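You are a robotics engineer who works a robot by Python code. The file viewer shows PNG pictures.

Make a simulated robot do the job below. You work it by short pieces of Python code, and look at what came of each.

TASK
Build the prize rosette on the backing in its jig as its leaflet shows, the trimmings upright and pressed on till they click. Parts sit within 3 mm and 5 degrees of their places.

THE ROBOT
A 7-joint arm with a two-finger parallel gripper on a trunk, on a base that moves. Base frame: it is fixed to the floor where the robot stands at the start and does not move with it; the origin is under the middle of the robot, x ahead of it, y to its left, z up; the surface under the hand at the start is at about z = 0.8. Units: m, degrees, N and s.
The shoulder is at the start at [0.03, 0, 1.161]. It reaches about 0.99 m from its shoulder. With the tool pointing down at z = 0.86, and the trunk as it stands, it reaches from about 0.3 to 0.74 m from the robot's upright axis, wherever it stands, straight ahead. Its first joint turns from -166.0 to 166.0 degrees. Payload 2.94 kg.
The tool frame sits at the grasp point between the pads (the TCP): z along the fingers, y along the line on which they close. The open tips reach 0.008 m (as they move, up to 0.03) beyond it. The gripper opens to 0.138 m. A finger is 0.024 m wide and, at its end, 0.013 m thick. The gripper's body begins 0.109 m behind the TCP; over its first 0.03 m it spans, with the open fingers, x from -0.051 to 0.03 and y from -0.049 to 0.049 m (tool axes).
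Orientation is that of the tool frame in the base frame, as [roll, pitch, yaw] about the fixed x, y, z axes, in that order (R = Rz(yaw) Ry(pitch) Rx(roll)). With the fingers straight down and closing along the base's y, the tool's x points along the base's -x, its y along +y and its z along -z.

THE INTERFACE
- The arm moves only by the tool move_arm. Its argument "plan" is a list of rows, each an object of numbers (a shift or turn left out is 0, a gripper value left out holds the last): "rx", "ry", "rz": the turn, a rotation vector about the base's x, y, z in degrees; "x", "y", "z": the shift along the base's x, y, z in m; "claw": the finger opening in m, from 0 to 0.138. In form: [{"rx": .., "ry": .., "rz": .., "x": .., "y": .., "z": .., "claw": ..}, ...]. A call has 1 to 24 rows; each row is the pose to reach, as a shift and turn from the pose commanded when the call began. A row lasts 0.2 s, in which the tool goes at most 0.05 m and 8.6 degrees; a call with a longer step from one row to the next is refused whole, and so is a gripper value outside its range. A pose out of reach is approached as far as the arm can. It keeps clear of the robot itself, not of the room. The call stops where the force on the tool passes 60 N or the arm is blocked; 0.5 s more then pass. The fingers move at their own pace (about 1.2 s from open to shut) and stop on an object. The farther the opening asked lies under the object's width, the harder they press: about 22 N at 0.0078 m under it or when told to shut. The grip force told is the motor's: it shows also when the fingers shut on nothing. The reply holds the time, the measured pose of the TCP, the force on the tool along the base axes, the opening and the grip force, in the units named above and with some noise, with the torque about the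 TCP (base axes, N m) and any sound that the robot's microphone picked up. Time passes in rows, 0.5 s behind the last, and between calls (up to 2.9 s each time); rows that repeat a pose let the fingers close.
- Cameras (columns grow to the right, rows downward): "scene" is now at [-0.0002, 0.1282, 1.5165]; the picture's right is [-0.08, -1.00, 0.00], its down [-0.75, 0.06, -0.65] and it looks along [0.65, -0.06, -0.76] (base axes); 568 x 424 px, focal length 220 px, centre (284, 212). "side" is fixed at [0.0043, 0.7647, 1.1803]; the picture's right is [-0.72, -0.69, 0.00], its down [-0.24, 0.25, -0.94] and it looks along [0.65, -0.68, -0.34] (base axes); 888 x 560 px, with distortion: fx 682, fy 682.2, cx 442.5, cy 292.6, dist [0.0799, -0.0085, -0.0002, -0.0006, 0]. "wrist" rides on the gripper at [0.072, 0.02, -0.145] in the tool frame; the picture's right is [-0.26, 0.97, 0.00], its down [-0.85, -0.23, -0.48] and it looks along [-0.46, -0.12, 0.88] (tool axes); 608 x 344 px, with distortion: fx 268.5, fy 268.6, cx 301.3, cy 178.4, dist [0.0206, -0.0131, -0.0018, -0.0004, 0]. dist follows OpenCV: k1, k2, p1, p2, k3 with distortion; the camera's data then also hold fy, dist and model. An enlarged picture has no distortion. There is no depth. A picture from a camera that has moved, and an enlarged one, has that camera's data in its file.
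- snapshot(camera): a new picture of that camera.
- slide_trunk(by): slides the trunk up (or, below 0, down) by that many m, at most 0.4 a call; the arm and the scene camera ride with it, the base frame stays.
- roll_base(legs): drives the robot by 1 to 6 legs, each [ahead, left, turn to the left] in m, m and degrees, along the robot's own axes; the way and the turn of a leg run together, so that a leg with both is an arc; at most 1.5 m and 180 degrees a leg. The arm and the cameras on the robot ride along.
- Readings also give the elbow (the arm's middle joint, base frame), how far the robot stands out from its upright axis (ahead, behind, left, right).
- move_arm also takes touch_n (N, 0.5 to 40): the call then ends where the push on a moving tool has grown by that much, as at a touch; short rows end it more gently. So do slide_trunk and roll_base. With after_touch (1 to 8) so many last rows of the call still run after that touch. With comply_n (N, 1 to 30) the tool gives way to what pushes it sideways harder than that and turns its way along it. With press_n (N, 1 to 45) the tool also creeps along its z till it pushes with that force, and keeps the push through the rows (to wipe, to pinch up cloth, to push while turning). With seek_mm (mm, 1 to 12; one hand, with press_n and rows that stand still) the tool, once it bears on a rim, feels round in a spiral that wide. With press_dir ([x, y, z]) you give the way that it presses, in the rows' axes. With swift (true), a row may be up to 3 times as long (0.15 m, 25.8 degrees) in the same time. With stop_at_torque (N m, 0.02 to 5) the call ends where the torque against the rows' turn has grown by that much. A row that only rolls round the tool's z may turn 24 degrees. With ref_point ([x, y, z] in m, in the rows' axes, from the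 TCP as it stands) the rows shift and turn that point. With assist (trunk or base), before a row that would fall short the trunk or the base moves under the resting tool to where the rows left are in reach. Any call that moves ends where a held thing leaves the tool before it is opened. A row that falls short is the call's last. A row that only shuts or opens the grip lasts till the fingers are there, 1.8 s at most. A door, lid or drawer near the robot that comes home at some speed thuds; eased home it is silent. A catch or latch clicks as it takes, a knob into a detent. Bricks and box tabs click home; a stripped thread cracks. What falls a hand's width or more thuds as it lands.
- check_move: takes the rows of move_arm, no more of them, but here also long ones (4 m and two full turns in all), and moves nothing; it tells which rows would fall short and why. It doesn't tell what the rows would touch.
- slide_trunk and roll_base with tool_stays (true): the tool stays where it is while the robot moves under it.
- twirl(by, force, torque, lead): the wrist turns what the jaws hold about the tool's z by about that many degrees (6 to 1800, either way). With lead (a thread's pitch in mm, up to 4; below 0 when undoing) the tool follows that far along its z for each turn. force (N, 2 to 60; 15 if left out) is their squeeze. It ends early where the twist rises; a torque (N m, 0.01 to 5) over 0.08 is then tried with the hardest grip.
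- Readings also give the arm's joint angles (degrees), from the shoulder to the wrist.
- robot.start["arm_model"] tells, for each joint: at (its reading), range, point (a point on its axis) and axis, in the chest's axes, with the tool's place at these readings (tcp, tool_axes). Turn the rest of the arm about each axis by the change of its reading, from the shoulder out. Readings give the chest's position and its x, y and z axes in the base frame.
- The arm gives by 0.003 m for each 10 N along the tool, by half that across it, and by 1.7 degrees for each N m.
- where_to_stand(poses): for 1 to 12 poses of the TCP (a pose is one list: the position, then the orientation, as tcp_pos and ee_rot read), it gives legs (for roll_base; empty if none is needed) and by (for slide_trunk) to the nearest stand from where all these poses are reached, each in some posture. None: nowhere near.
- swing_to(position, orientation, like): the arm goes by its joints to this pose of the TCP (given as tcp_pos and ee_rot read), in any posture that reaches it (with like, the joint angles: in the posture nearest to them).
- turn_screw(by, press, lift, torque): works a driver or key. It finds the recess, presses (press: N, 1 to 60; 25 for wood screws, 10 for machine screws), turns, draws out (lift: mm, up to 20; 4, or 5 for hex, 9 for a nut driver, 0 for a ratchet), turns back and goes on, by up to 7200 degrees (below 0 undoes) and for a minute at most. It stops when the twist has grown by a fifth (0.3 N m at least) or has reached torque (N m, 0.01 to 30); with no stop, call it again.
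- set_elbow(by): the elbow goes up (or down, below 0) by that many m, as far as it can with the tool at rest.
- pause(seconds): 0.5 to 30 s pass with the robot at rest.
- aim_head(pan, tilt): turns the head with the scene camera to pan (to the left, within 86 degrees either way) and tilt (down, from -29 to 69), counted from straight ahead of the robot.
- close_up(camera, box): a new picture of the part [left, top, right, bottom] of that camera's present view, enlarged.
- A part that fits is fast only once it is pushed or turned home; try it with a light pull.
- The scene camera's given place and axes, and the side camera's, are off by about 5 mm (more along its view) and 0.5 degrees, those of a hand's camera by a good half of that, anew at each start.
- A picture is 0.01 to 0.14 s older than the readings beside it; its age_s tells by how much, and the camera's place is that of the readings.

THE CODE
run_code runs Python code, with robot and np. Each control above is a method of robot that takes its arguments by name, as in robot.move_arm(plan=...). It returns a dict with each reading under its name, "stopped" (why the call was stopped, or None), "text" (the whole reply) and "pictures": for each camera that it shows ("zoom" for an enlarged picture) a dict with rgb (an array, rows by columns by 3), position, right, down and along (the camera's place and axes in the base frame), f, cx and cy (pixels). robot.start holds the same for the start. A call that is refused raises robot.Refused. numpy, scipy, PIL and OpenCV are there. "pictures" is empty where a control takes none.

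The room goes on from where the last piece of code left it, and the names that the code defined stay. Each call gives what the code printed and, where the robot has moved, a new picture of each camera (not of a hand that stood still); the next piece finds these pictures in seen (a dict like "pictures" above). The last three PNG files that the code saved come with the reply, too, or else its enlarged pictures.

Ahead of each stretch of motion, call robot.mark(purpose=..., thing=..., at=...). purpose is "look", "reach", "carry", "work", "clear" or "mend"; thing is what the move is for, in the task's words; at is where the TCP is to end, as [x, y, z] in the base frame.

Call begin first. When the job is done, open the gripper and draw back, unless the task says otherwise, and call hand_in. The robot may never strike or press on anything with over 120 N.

Request:
begin()

```text
The code runs in /workdir/runs/start0.
time: 0.0
tcp_pos: [0.4556, 0.108, 1.0895]
ee_rot: [-179.9, 0.1, -180.0]
force: [-0.5, 0.2, 0.9]
torque: [-0.02, 0.0, 0.0]
finger_gap: 0.1376
gripper_force: 0.0
joint angles: [-20.7, 13.6, -7.6, 105.9, 2.1, 60.6, 12.3]
elbow: [0.1407, 0.0356, 1.5026]
trunk travel left (down, up): [-0.381, 0.073]
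robot x, y, heading: [-0.0014, 0.0006, -0.1]
stands out: [0.507, 0.283, 0.283, 0.283]
chest position: [0.0001, 0.0008, 1.1617]
chest axes: [[1.0, 0.0, 0.0], [0.0, 1.0, 0.0], [0.0, 0.0, 1.0]]
head pan, tilt: [-4.8, 49.2]
at 0 s; pictures: scene, wrist, side
```

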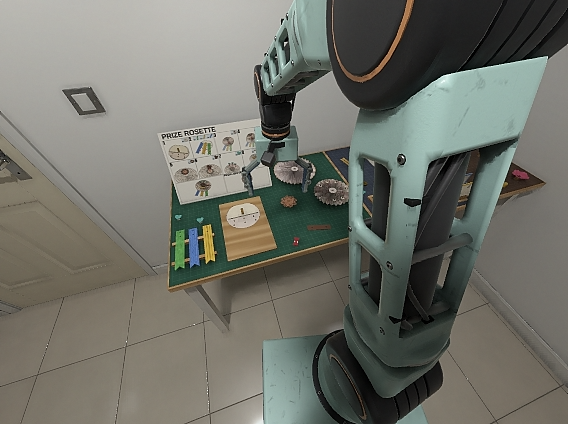

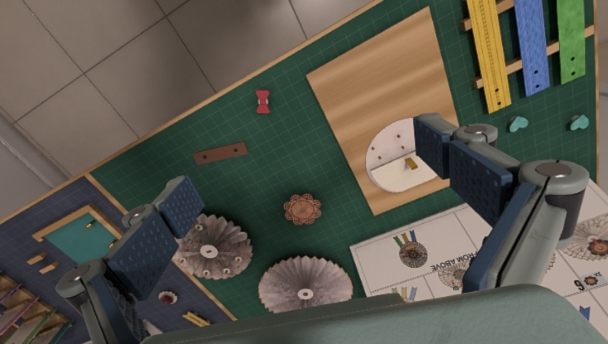

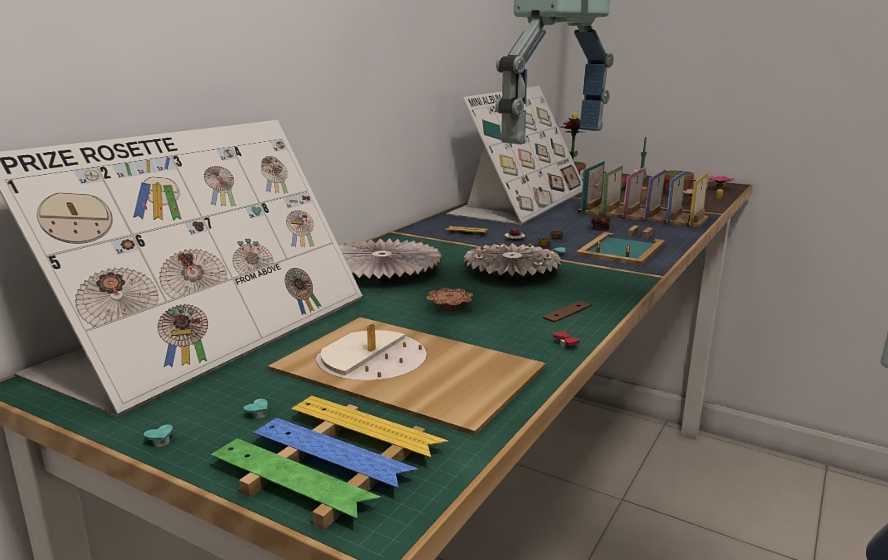

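```python
print(robot.start.keys())
print(robot.start['arm_model'])
from PIL import Image
def sv(p,name):
    Image.fromarray(p['rgb']).save(name)
def cu(cam,box,name=None):
    r=robot.close_up(camera=cam,box=box)
    p=r['pictures']['zoom']
    if name: sv(p,name)
    return p
a=cu('side',[0,150,180,270],'a.png')
b=cu('side',[160,130,340,290],'b.png')
c=cu('side',[40,220,240,380],'c.png')
print(a['rgb'].shape,{k:v for k,v in a.items() if k!='rgb'})
```

```text
dict_keys(['stopped', 'text', 'time', 'tcp_pos', 'ee_rot', 'force', 'torque', 'finger_gap', 'gripper_force', 'joint angles', 'elbow', 'trunk travel left (down, up)', 'robot x, y, heading', 'stands out', 'chest position', 'chest axes', 'head pan, tilt', 'pictures', 'arm_model'])
{'at': [-20.72, 13.62, -7.59, 105.87, 2.06, 60.63, 12.32], 'range': [[-164.0, 164.0], [-84.0, 118.0], [-147.0, 147.0], [2.0, 147.0], [-164.0, 164.0], [-115.0, 115.0], [-172.0, 172.0]], 'point': [[0.03, 0.0, -0.14], [0.03, 0.0, 0.0], [0.0538, 0.009, 0.105], [0.1417, 0.0374, 0.3419], [0.2532, 0.0631, 0.3168], [0.4558, 0.1074, 0.2001], [0.4558, 0.1074, 0.1301]], 'axis': [[0.0, 0.0, -1.0], [-0.3539, 0.9353, 0.0], [0.2202, 0.0833, 0.9719], [-0.2306, 0.9725, -0.0311], [0.8515, 0.1863, -0.4902], [-0.2135, 0.9769, 0.0003], [0.0003, 0.0003, -1.0]], 'slides': [False, False, False, False, False, False, False], 'tcp': [0.4559, 0.1075, -0.0719], 'tool_axes': [[-1.0, -0.0002, -0.0003], [-0.0002, 1.0, 0.0003], [0.0003, 0.0003, -1.0]]}
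(562, 888, 3) {'position': array([0.0043, 0.7647, 1.1803]), 'right': array([-0.7246, -0.6892,  0.    ]), 'down': array([-0.2356,  0.2477, -0.9397]), 'along': array([ 0.6477, -0.6809, -0.3419]), 'f': 3233.7, 'cx': 2073.6, 'cy': 665.6, 'age_s': 0.087}
at 0 s; pictures: a.png, b.png, c.png
```

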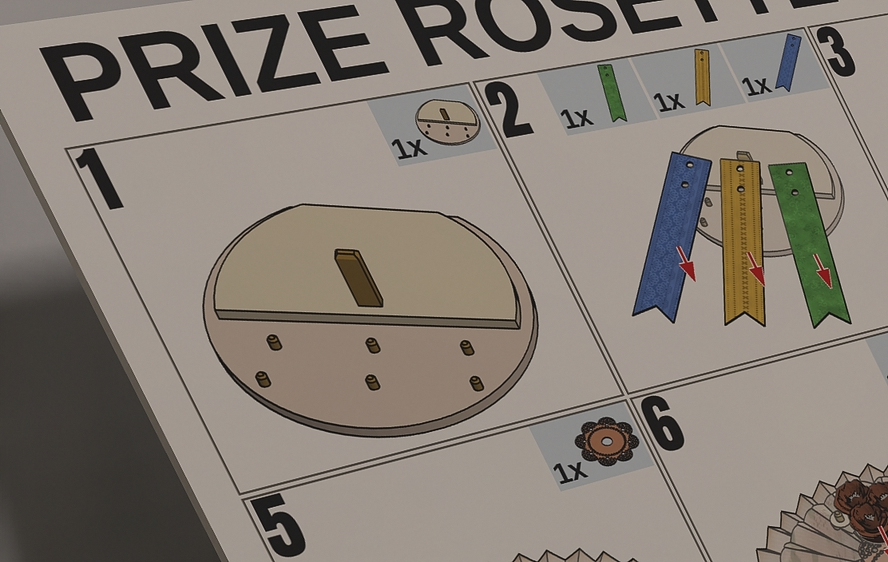

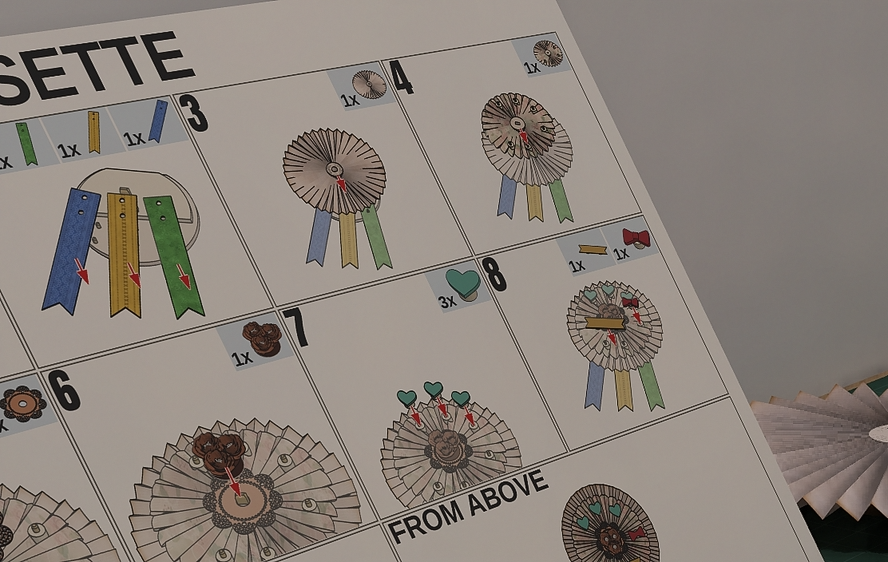

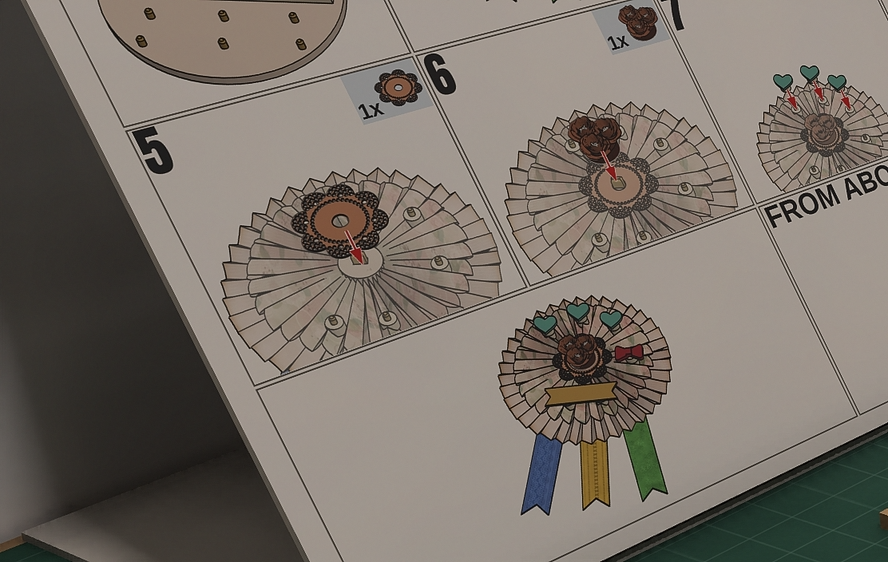

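```python
a=cu('side',[250,250,350,325],'a.png')
b=cu('side',[130,295,240,375],'b.png')
c=cu('side',[225,130,335,255],'c.png')
```

```text
at 0 s; pictures: a.png, b.png, c.png
```

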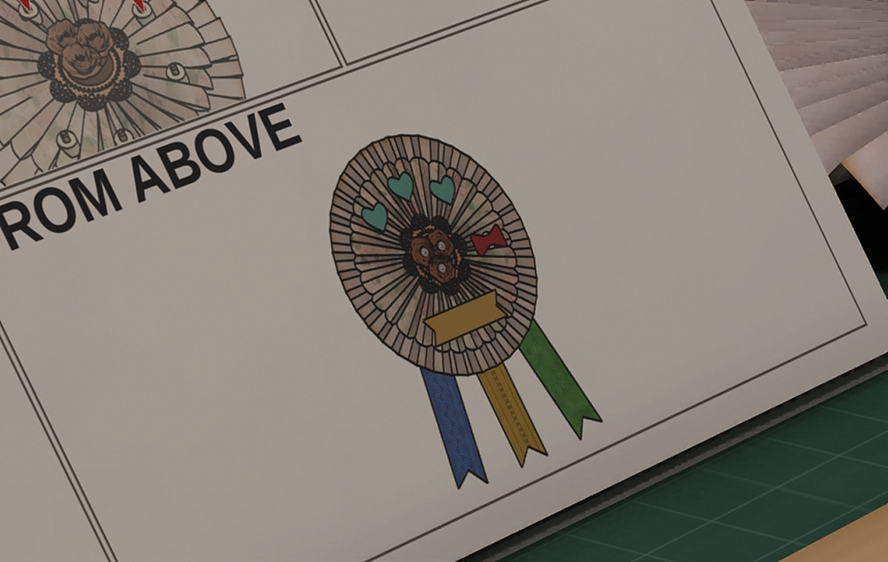

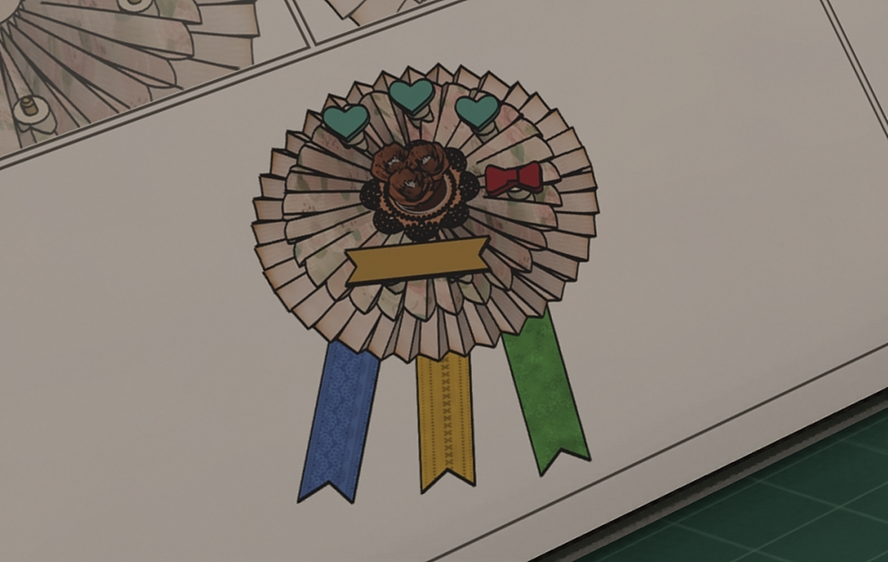

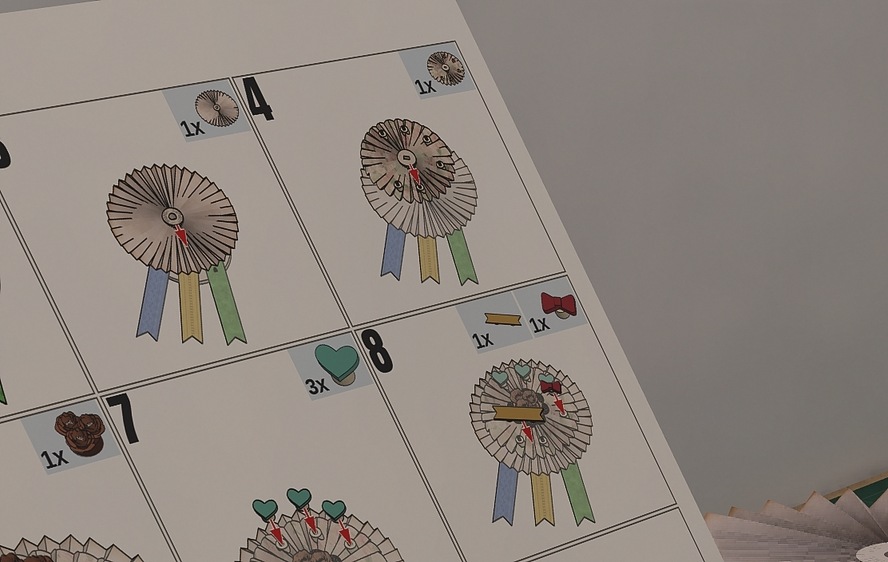

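```python
a=cu('side',[290,300,450,400],'a.png')
b=cu('side',[430,200,630,330],'b.png')
c=cu('side',[120,370,460,550],'c.png')
```

```text
at 0 s; pictures: a.png, b.png, c.png
```

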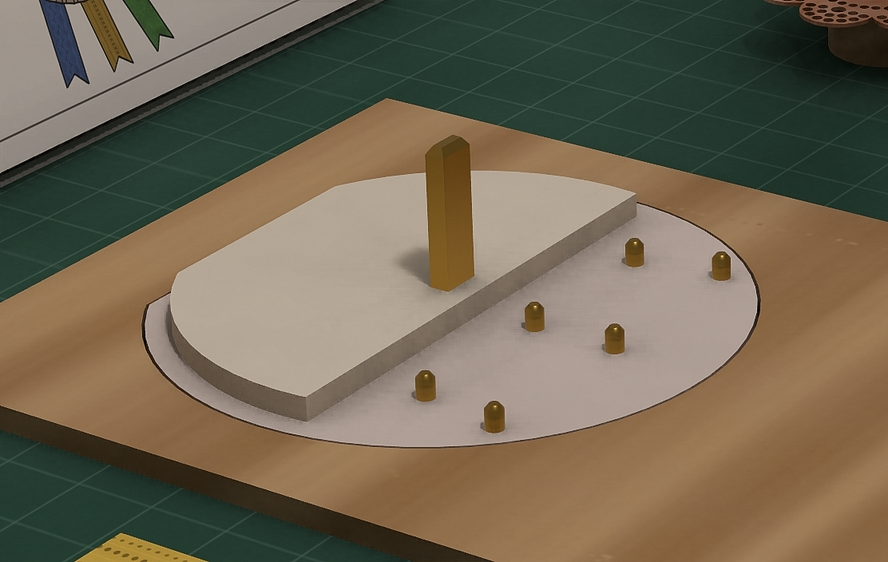

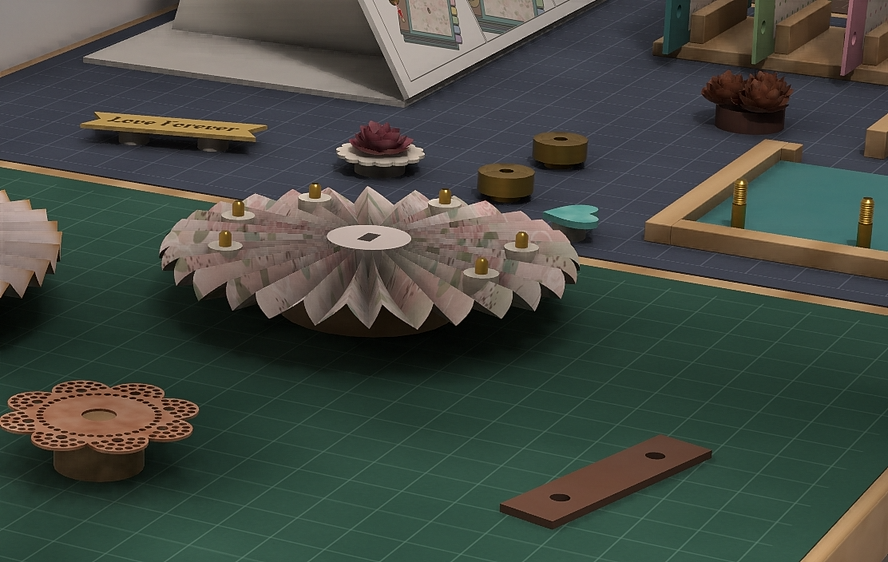

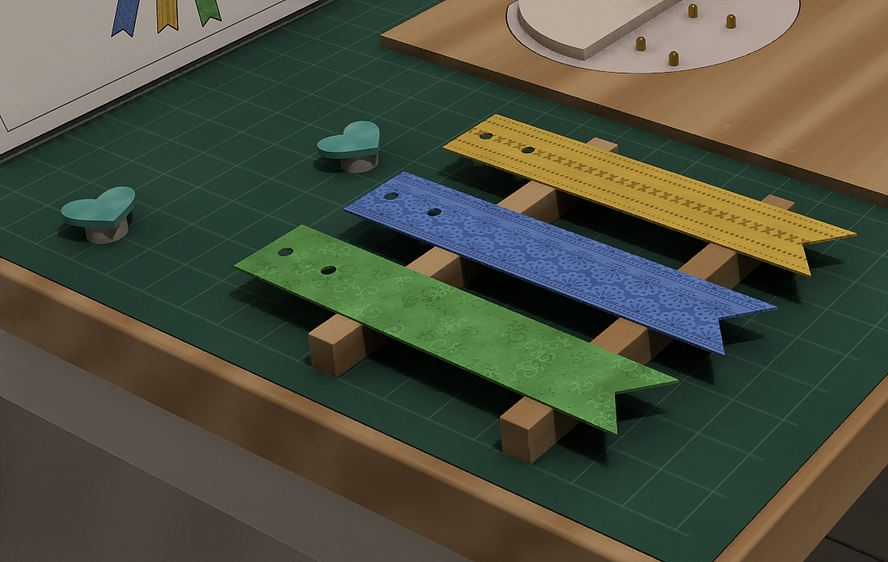

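```python
a=cu('wrist',[0,170,260,344],'a.png')
b=cu('wrist',[300,0,608,230],'b.png')
c=cu('scene',[150,110,370,300],'c.png')
print(a['rgb'].shape,c['rgb'].shape)
for k,p in robot.start['pictures'].items(): print(k,{a:b for a,b in p.items() if a!='rgb'})
```

```text
(346, 608, 3) (424, 568, 3)
scene {'position': array([-2.0000e-04,  1.2820e-01,  1.5165e+00]), 'right': array([-0.0841, -0.9965,  0.    ]), 'down': array([-0.7538,  0.0636, -0.654 ]), 'along': array([ 0.6517, -0.055 , -0.7565]), 'f': 220.1, 'cx': 284.0, 'cy': 212.0, 'age_s': 0.111}
wrist {'position': array([0.3831, 0.1268, 1.235 ]), 'right': array([ 0.2612,  0.9653, -0.001 ]), 'down': array([ 0.8481, -0.229 ,  0.4779]), 'along': array([ 0.4609, -0.1257, -0.8785]), 'f': 268.5, 'cx': 301.3, 'cy': 178.4, 'fy': 268.6, 'dist': array([ 0.0206, -0.0131, -0.0018, -0.0004,  0.    ]), 'model': 'radial', 'age_s': 0.084}
side {'position': array([0.0043, 0.7647, 1.1803]), 'right': array([-0.7246, -0.6892,  0.    ]), 'down': array([-0.2356,  0.2477, -0.9397]), 'along': array([ 0.6477, -0.6809, -0.3419]), 'f': 682.0, 'cx': 442.5, 'cy': 292.6, 'fy': 682.2, 'dist': array([ 0.0799, -0.0085, -0.0002, -0.0006,  0.    ]), 'model': 'radial', 'age_s': 0.087}
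at 0 s; pictures: a.png, b.png, c.png
```

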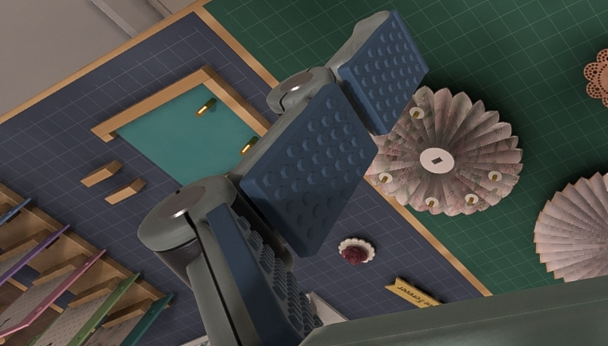

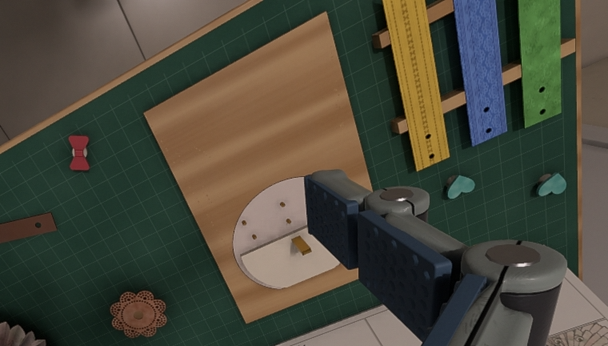

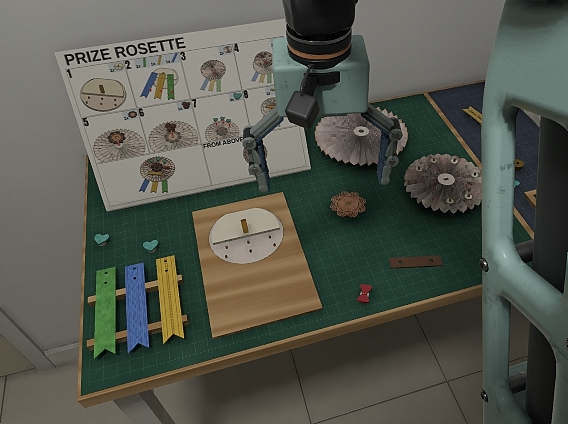

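```python
import time, cv2
from scipy.spatial.transform import Rotation as Rot
from scipy.optimize import least_squares
np.set_printoptions(precision=4,suppress=True,linewidth=160)
def camR(p): return np.array([p['right'],p['down'],p['along']],float)
def proj(p,X):
    X=np.atleast_2d(X); c=(X-np.array(p['position']))@camR(p).T
    x=c[:,0]/c[:,2]; y=c[:,1]/c[:,2]
    if 'dist' in p:
        k1,k2,p1,p2,k3=p['dist']; r=x*x+y*y; s=1+k1*r+k2*r*r+k3*r**3
        x,y=x*s+2*p1*x*y+p2*(r+2*x*x), y*s+p1*(r+2*y*y)+2*p2*x*y
    return np.stack([p['f']*x+p['cx'],p.get('fy',p['f'])*y+p['cy']],1)
def ray(p,uv):
    uv=np.atleast_2d(np.array(uv,float))
    if 'dist' in p:
        K=np.array([[p['f'],0,p['cx']],[0,p['fy'],p['cy']],[0,0,1]])
        n=cv2.undistortPoints(uv[:,None,:],K,np.array(p['dist']))[:,0]
    else: n=(uv-[p['cx'],p['cy']])/p['f']
    d=np.c_[n,np.ones(len(n))]@camR(p)
    return d/np.linalg.norm(d,axis=1)[:,None]
def onz(p,uv,z):
    d=ray(p,uv); o=np.array(p['position']); return o+d*((z-o[2])/d[:,2])[:,None]
def tri(obs):
    A=np.zeros((3,3));b=np.zeros(3)
    for p,uv in obs:
        d=ray(p,uv)[0];M=np.eye(3)-np.outer(d,d);A+=M;b+=M@np.array(p['position'])
    X=np.linalg.solve(A,b)
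    return X,[float(np.linalg.norm(np.cross(X-np.array(p['position']),ray(p,uv)[0])))*1000 for p,uv in obs]
SZ={'scene':(568,424),'side':(888,560),'wrist':(608,344)}
def snap(cam): return robot.snapshot(camera=cam)['pictures'][cam]
def zoomat(cam,X,k=6,base=None,name=None):
    base=base or snap(cam)
    u,v=proj(base,X)[0]; W,H=SZ[cam]; w,h=W/k,H/k
    l=min(max(u-w/2,0),W-w); t=min(max(v-h/2,0),H-h)
    return cu(cam,[int(round(l)),int(round(t)),int(round(l+w)),int(round(t+h))],name)
S0=robot.start['pictures']
t=time.time()
X,e=tri([(S0['side'],(371,325)),(S0['scene'],(242,208)),(S0['wrist'],(408,159))]);print(X,e)
js=zoomat('scene',X-[0.01,0,0.03],8,S0['scene'],'a.png')
jw=zoomat('wrist',X-[0.01,0,0.03],4,S0['wrist'],'b.png')
jd=zoomat('side',X-[0.01,0,0.025],7,S0['side'],'c.png')
print(time.time()-t)
```

```text
[0.6089 0.2489 0.8459] [7.883561465271726, 3.435546629885761, 10.666029674843788]
3.165703535079956
at 0 s; pictures: a.png, b.png, c.png
```

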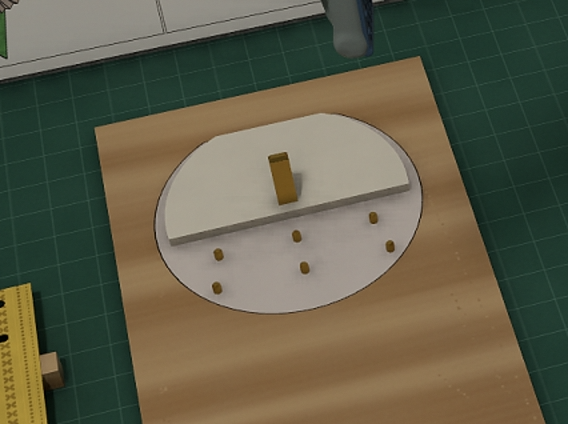

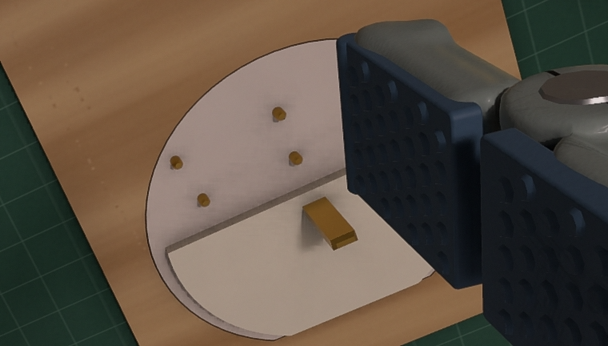

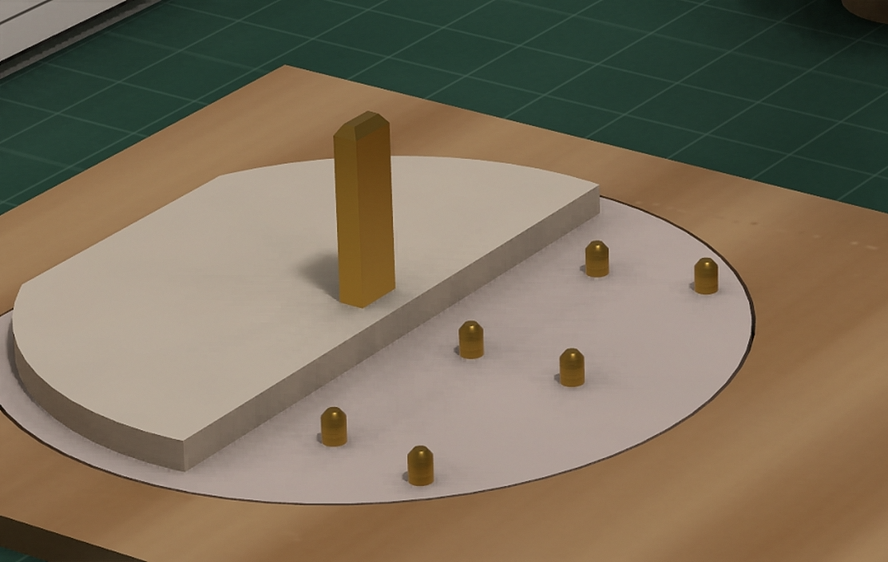

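```python
def meta(p): return {k:v for k,v in p.items() if k!='rgb'}
def mosaic(cam,box=None,k=5):
    W,H=SZ[cam]; box=box or [0,0,W,H]
    w,h=int(W/k),int(H/k)
    l,t,r,b=[int(x) for x in box]; l=max(0,l);t=max(0,t);r=min(W,r);b=min(H,b)
    nx=max(1,int(np.ceil((r-l-w)/(w*0.92)))+1); ny=max(1,int(np.ceil((b-t-h)/(h*0.9)))+1)
    xs=np.linspace(l,r-w,nx) if nx>1 else [min(max((l+r-w)/2,0),W-w)]
    ys=np.linspace(t,b-h,ny) if ny>1 else [min(max((t+b-h)/2,0),H-h)]
    T=[cu(cam,[int(x),int(y),int(x)+w,int(y)+h]) for y in ys for x in xs]
    F=float(np.mean([q['f'] for q in T]))
    x0=min(-q['cx']/q['f'] for q in T);x1=max((q['rgb'].shape[1]-q['cx'])/q['f'] for q in T)
    y0=min(-q['cy']/q['f'] for q in T);y1=max((q['rgb'].shape[0]-q['cy'])/q['f'] for q in T)
    Wd,Hd=int((x1-x0)*F),int((y1-y0)*F); cx,cy=-x0*F,-y0*F
    out=np.zeros((Hd,Wd,3),np.uint8)
    for q in T:
        s=F/q['f'];M=np.array([[s,0,cx-s*q['cx']],[0,s,cy-s*q['cy']]])
        im=cv2.warpAffine(q['rgb'],M,(Wd,Hd),flags=cv2.INTER_CUBIC)
        m=np.zeros(q['rgb'].shape[:2],np.uint8);m[2:-2,2:-2]=1
        m=cv2.warpAffine(m,M,(Wd,Hd),flags=cv2.INTER_NEAREST)>0
        out[m]=im[m]
    p=dict(rgb=out,f=F,cx=cx,cy=cy,cam=cam)
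    for key in ['position','right','down','along']: p[key]=np.mean([q[key] for q in T],0)
    p['sd']=np.std([q['position'] for q in T],0); p['n']=len(T)
    return p
t=time.time()
M0={}
M0['side']=mosaic('side',[0,110,720,560],5)
M0['scene']=mosaic('scene',[150,110,390,300],6)
M0['wrist']=mosaic('wrist',None,5)
print(time.time()-t)
for k,p in M0.items(): print(k,p['rgb'].shape,meta(p))
import pickle
pickle.dump(M0,open('M0.pkl','wb'))
sv(M0['scene'],'a.png')
Image.fromarray(M0['wrist']['rgb']).resize((1500,850)).save('b.png')
```

```text
54.48648190498352
side (2254, 3574, 3) {'f': 3442.704, 'cx': 2184.1194363274835, 'cy': 917.1852835420916, 'cam': 'side', 'position': array([0.0043, 0.7647, 1.1803]), 'right': array([-0.7246, -0.6892,  0.    ]), 'down': array([-0.2356,  0.2477, -0.9397]), 'along': array([ 0.6477, -0.6809, -0.3419]), 'sd': array([0., 0., 0.]), 'n': 25}
scene (1149, 1450, 3) {'f': 1329.7, 'cx': 809.7, 'cy': 616.9, 'cam': 'scene', 'position': array([-0.0002,  0.1282,  1.5165]), 'right': array([-0.0841, -0.9965,  0.    ]), 'down': array([-0.7538,  0.0636, -0.654 ]), 'along': array([ 0.6517, -0.055 , -0.7565]), 'sd': array([0., 0., 0.]), 'n': 9}
wrist (1740, 3073, 3) {'f': 1350.9305555555554, 'cx': 1519.3643411096043, 'cy': 896.9343388408872, 'cam': 'wrist', 'position': array([0.3831, 0.1268, 1.235 ]), 'right': array([ 0.2612,  0.9653, -0.001 ]), 'down': array([ 0.8481, -0.229 ,  0.4779]), 'along': array([ 0.4609, -0.1257, -0.8785]), 'sd': array([0., 0., 0.]), 'n': 36}
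at 0 s; pictures: a.png, b.png
```

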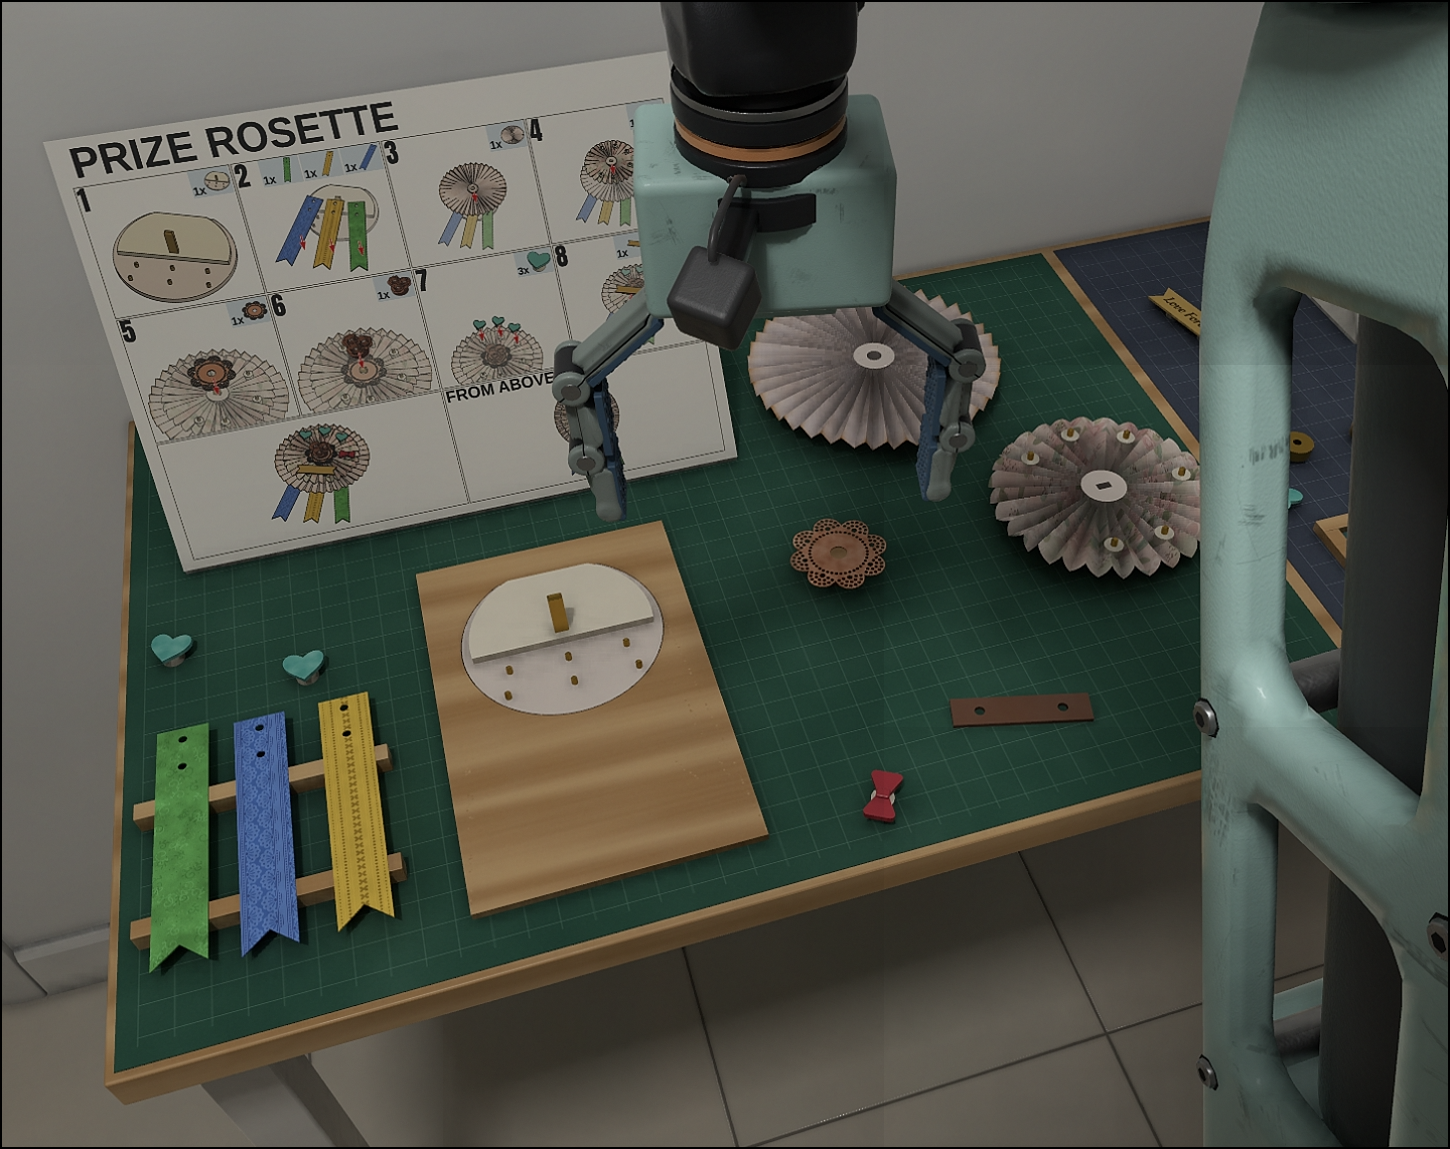

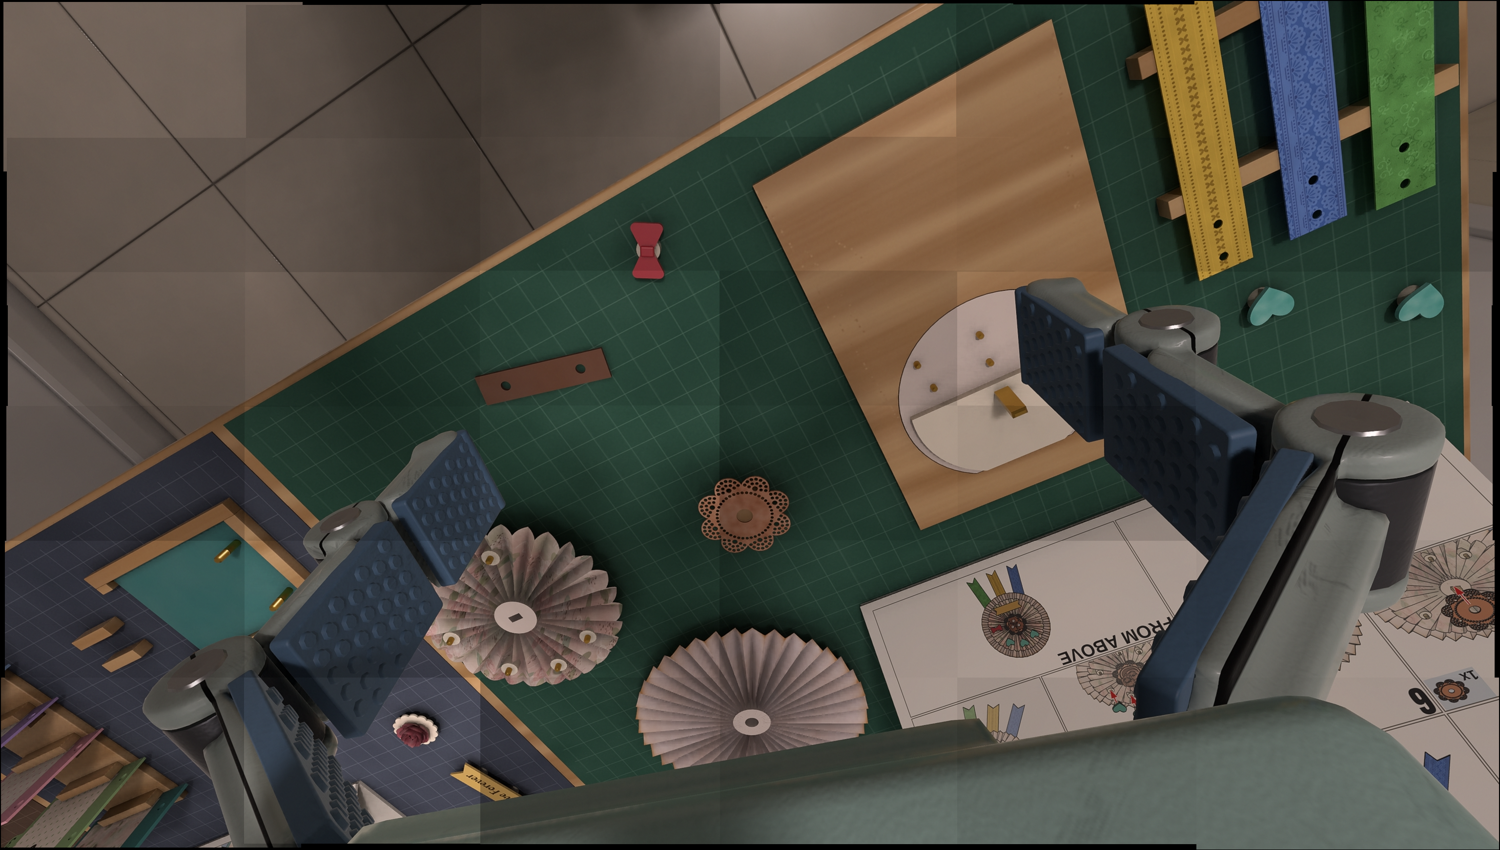

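```python
from PIL import ImageDraw
from scipy import ndimage as ndi
def crop(p,uv,r,s):
    M=np.array([[s,0,r*s-uv[0]*s],[0,s,r*s-uv[1]*s]],float)
    return cv2.warpAffine(p['rgb'],M,(int(2*r*s),int(2*r*s)),flags=cv2.INTER_CUBIC)
def montage(items,name,r=20,s=4,cols=8,gain=1.3):
    n=len(items);w=int(2*r*s);rows=(n+cols-1)//cols
    im=Image.new('RGB',(w*min(cols,n),w*rows));d=ImageDraw.Draw(im)
    for i,(lab,p,uv) in enumerate(items):
        x,y=i%cols*w,i//cols*w
        im.paste(Image.fromarray(np.clip(crop(p,uv,r,s)*gain,0,255).astype(np.uint8)),(x,y))
        c=r*s
        d.line([x+c-5,y+c,x+c+5,y+c],fill=(255,0,255));d.line([x+c,y+c-5,x+c,y+c+5],fill=(255,0,255))
        d.text((x+2,y+2),lab,fill=(255,255,0));d.rectangle([x,y,x+w,y+w],outline=(0,0,0))
    im.save(name)
def corner(p,uv,w=7):
    u,v=int(uv[0]),int(uv[1]);g=cv2.cvtColor(crop(p,(u,v),30,1),cv2.COLOR_RGB2LAB)[:,:,1].astype(np.float32)+0.5*cv2.cvtColor(crop(p,(u,v),30,1),cv2.COLOR_RGB2GRAY)
    c=cv2.cornerSubPix(g.astype(np.float32),np.array([[[30+uv[0]-u,30+uv[1]-v]]],np.float32),(w,w),(-1,-1),(3,50,0.001))[0,0]
    return c-30+[u,v]
def hole(p,uv,r=20,sr=7,frac=0.5):
    u,v=int(round(uv[0])),int(round(uv[1]));c=crop(p,(u,v),r,1).astype(float);g=c.max(2)
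    gs=ndi.gaussian_filter(g,1.5);sub=gs[r-sr:r+sr+1,r-sr:r+sr+1];j,i=np.unravel_index(sub.argmin(),sub.shape);j+=r-sr;i+=r-sr
    th=gs[j,i]*(1-frac)+np.median(g)*frac
    L,n=ndi.label(ndi.gaussian_filter(g,0.6)<th);m=L==L[j,i]
    yy,xx=np.nonzero(m);return np.array([xx.mean()-r+u,yy.mean()-r+v])
def brass(p,uv,r=20):
    u,v=int(round(uv[0])),int(round(uv[1]));c=crop(p,(u,v),r,1).astype(float)
    s=(c[...,0]-c[...,2])/(c[...,0]+c[...,2]+5)
    L,n=ndi.label(ndi.binary_fill_holes(ndi.gaussian_filter(s,0.6)>0.3))
    if n==0: return np.array(uv,float)
    cs=np.array(ndi.center_of_mass(L>0,L,range(1,n+1)));ar=ndi.sum(L>0,L,range(1,n+1))
    k=np.argmin(np.hypot(*(cs-r).T)+100*(ar<10));return np.array([cs[k,1]-r+u,cs[k,0]-r+v])
def conv(p0,uv,p1): return proj(p1,np.array(p0['position'])+ray(p0,uv))[0]
sc={'jFL':(417,575),'jFR':(662,520),'jNR':(768,833),'jNL':(471,914),'g1':(182.5,739),'g2':(182,766),'b1':(259,727.5),'b2':(261,754),'y1':(344,707.5),'y2':(346.5,733.5),'s1':(980,710.5),'s2':(1063,706.5),'D1':(874,355),'D2':(1103.5,485.5),
 'pL1':(509,670),'pL2':(508,695),'pM1':(568,656),'pM2':(574,680),'pR1':(626,642),'pR2':(639,664)}
wr={'jNL':(1051,19),'jNR':(753,186),'jFR':(920,529),'g1':(1405,183),'g2':(1404,147),'b1':(1317,214),'b2':(1313,180),'y1':(1224,256),'y2':(1218,224),'s1':(580,369),'s2':(506,386),'D1':(752,722),'D2':(515,618),'pM1':(989,362),'pM2':(979,335),'pR1':(933,387),'pR2':(917,365)}
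wr={k:(v[0]*3073/1500,v[1]*1740/850) for k,v in wr.items()}
zr=cu('side',[120,370,460,550]);zp=cu('side',[430,200,630,330])
sd={k:conv(S0['side'],v,M0['side']) for k,v in {'jFL':(270,366),'jFR':(361,318),'jNR':(545,363),'jNL':(474,431),'D1':(385,252)}.items()}
sd.update({k:conv(zr,v,M0['side']) for k,v in {'g1':(286,251),'g2':(328,270),'b1':(391,196),'b2':(434,212),'y1':(486,135),'y2':(528,150)}.items()})
sd.update({k:conv(zp,v,M0['side']) for k,v in {'s1':(560,497),'s2':(655,456),'D2':(369,237)}.items()})
sd.update({k:conv(jd,v,M0['side']) for k,v in {'pL1':(333,427),'pL2':(420,466),'pM1':(471,340),'pM2':(572,368),'pR1':(597,259),'pR2':(706,276)}.items()})
OBS={}
for cam,dd,nm in [('scene',sc,'a.png'),('wrist',wr,'b.png'),('side',sd,'c.png')]:
    it=[]
    for k,uv in dd.items():
        p=M0[cam]
        q=corner(p,uv) if k[0]=='j' else brass(p,uv) if k[0]=='p' else hole(p,uv,r=14 if cam=='scene' else 20)
        OBS[(k,cam+'0')]=np.array(q,float);it.append((k,p,q))
    montage(it,nm)
```

```text
at 0 s; pictures: a.png, b.png, c.png
```

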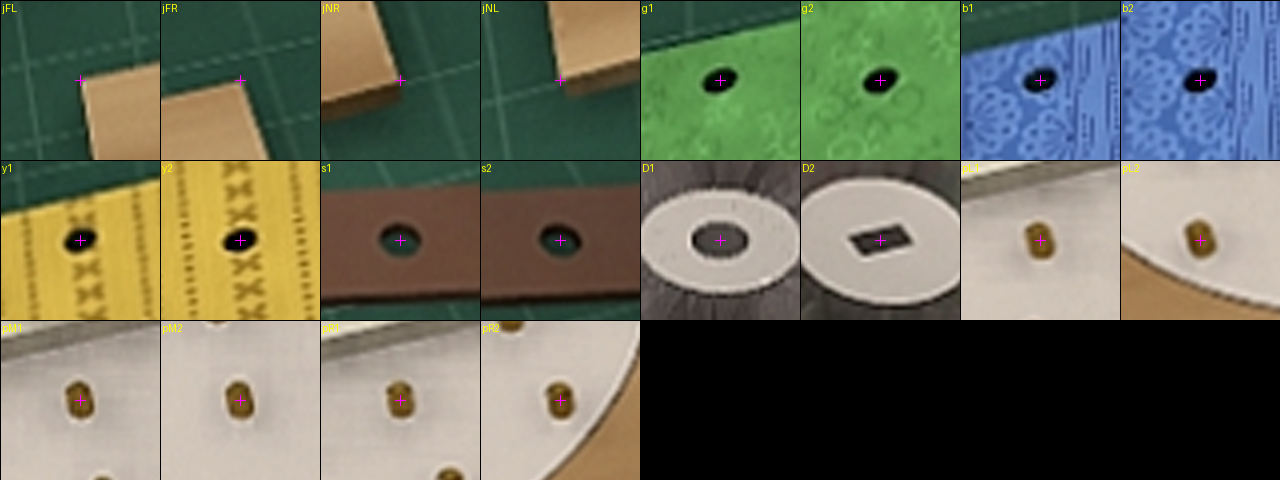

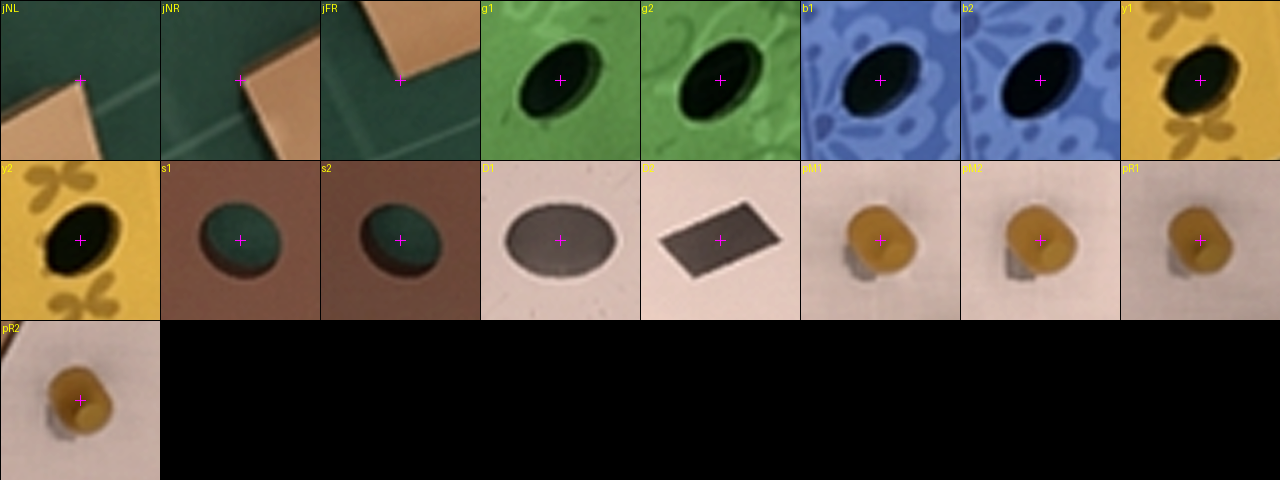

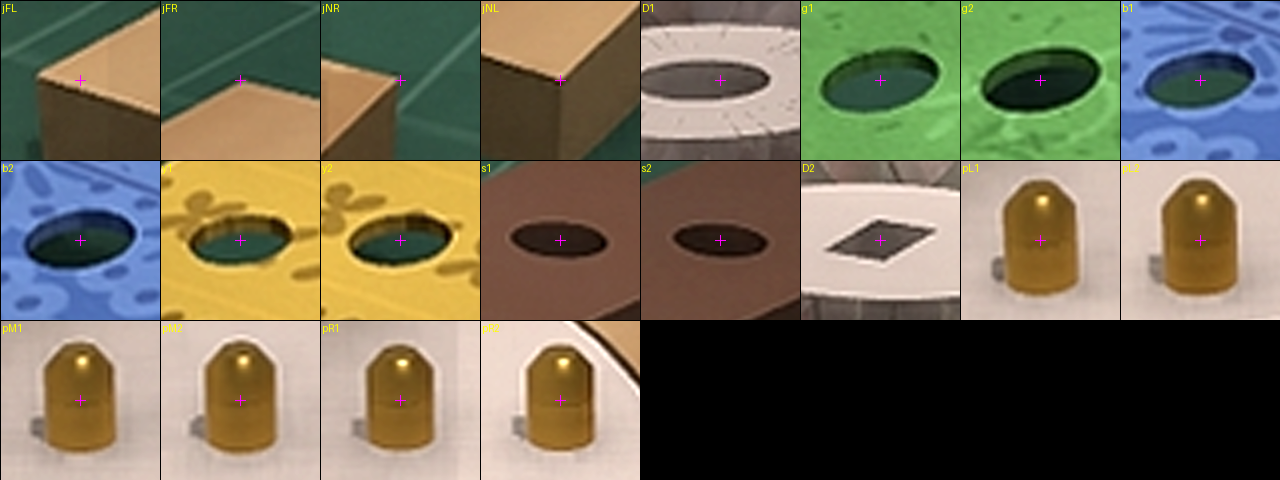

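```python
OBS[('jFL','side0')]+=[-10.7,-1.3];OBS[('D1','side0')]+=[-4,0]
PIC={c+'0':M0[c] for c in M0}
CAL={c:np.zeros(6) for c in SZ}
def fix(p,cal=None):
    c=(cal or CAL)[p['cam']];R=camR(p);U,_,V=np.linalg.svd(R);R=U@V
    q=dict(p);q['position']=np.array(p['position'])+c[:3]@R
    R2=Rot.from_rotvec(c[3:]).as_matrix()@R
    q['right'],q['down'],q['along']=R2;return q
GROUPS=[['jFL','jFR','jNR','jNL'],['g1','g2','b1','b2','y1','y2'],['pL1','pL2','pM1','pM2','pR1','pR2'],['s1','s2']]
def BA0():
    names=sorted({k for k,_ in OBS if sum(1 for a,b in OBS if a==k)>1})
    X0=np.array([tri([(fix(PIC[b]),uv) for (a,b),uv in OBS.items() if a==k])[0] for k in names]);ix={k:i for i,k in enumerate(names)}
    cams=list(SZ)
    def f(x):
        cal={c:x[6*i:6*i+6] for i,c in enumerate(cams)};X=x[18:].reshape(-1,3);P={k:fix(p,cal) for k,p in PIC.items()};r=[]
        for (a,b),uv in OBS.items():
            if a in ix: r+=list((proj(P[b],X[ix[a]])[0]-uv)/0.6)
        for c in cams:
            s=0.6 if c=='wrist' else 1
            r+=list(cal[c]/(s*np.array([.004,.004,.007,.007,.007,.007])))
        for g in GROUPS:
            z=np.array([X[ix[k],2] for k in g]);r+=list((z-z.mean())/0.0001)
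        return np.array(r)
    s=least_squares(f,np.r_[np.concatenate([CAL[c] for c in cams]),X0.ravel()],x_scale=0.001)
    for i,c in enumerate(cams): CAL[c]=s.x[6*i:6*i+6];print(c,CAL[c][:3]*1000,np.degrees(CAL[c][3:]))
    print('rms',np.sqrt(np.mean(s.fun**2)),np.abs(s.fun).max())
    return {k:s.x[18:].reshape(-1,3)[i] for k,i in ix.items()}
PT=BA0()
for k,v in PT.items():print(k,v)
W=M0['wrist']['rgb']
Image.fromarray(np.hstack([W[830:1330,600:1100],W[500:1000,2030:2530]])).resize((1600,800),Image.BICUBIC).save('a.png')
fz=cu('side',[470,30,650,150],'b.png')
Image.fromarray(M0['scene']['rgb'][300:560,520:1020]).resize((1500,780),Image.BICUBIC).save('c.png')
```

```text
scene [ 0.6293  2.1562 -1.6971] [-0.2755  0.1027 -0.2066]
side [ 2.2354 -2.3762 -2.5201] [0.2838 0.0375 0.0966]
wrist [1.047  0.6797 3.0403] [-0.3136  0.119  -0.0555]
rms 0.2515380780785728 1.3031473864640026
D1 [0.8755 0.0019 0.8303]
D2 [ 0.7048 -0.1512  0.8303]
b1 [0.5441 0.4451 0.8146]
b2 [0.5226 0.4403 0.8146]
g1 [0.539  0.4932 0.8145]
g2 [0.5174 0.4888 0.8145]
jFL [0.6826 0.3611 0.8056]
jFR [0.7232 0.1813 0.8056]
jNL [0.3994 0.2981 0.8056]
jNR [0.4395 0.1182 0.8056]
pL1 [0.5837 0.2865 0.8082]
pL2 [0.5616 0.2859 0.8082]
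pM1 [0.5924 0.2466 0.8082]
pM2 [0.5709 0.2418 0.8082]
pR1 [0.6014 0.2069 0.8082]
pR2 [0.5812 0.1981 0.8082]
s1 [ 0.5248 -0.0291  0.8027]
s2 [ 0.5232 -0.0852  0.8027]
y1 [0.5559 0.3923 0.8146]
y2 [0.5344 0.3875 0.8146]
at 0 s; pictures: a.png, b.png, c.png
```

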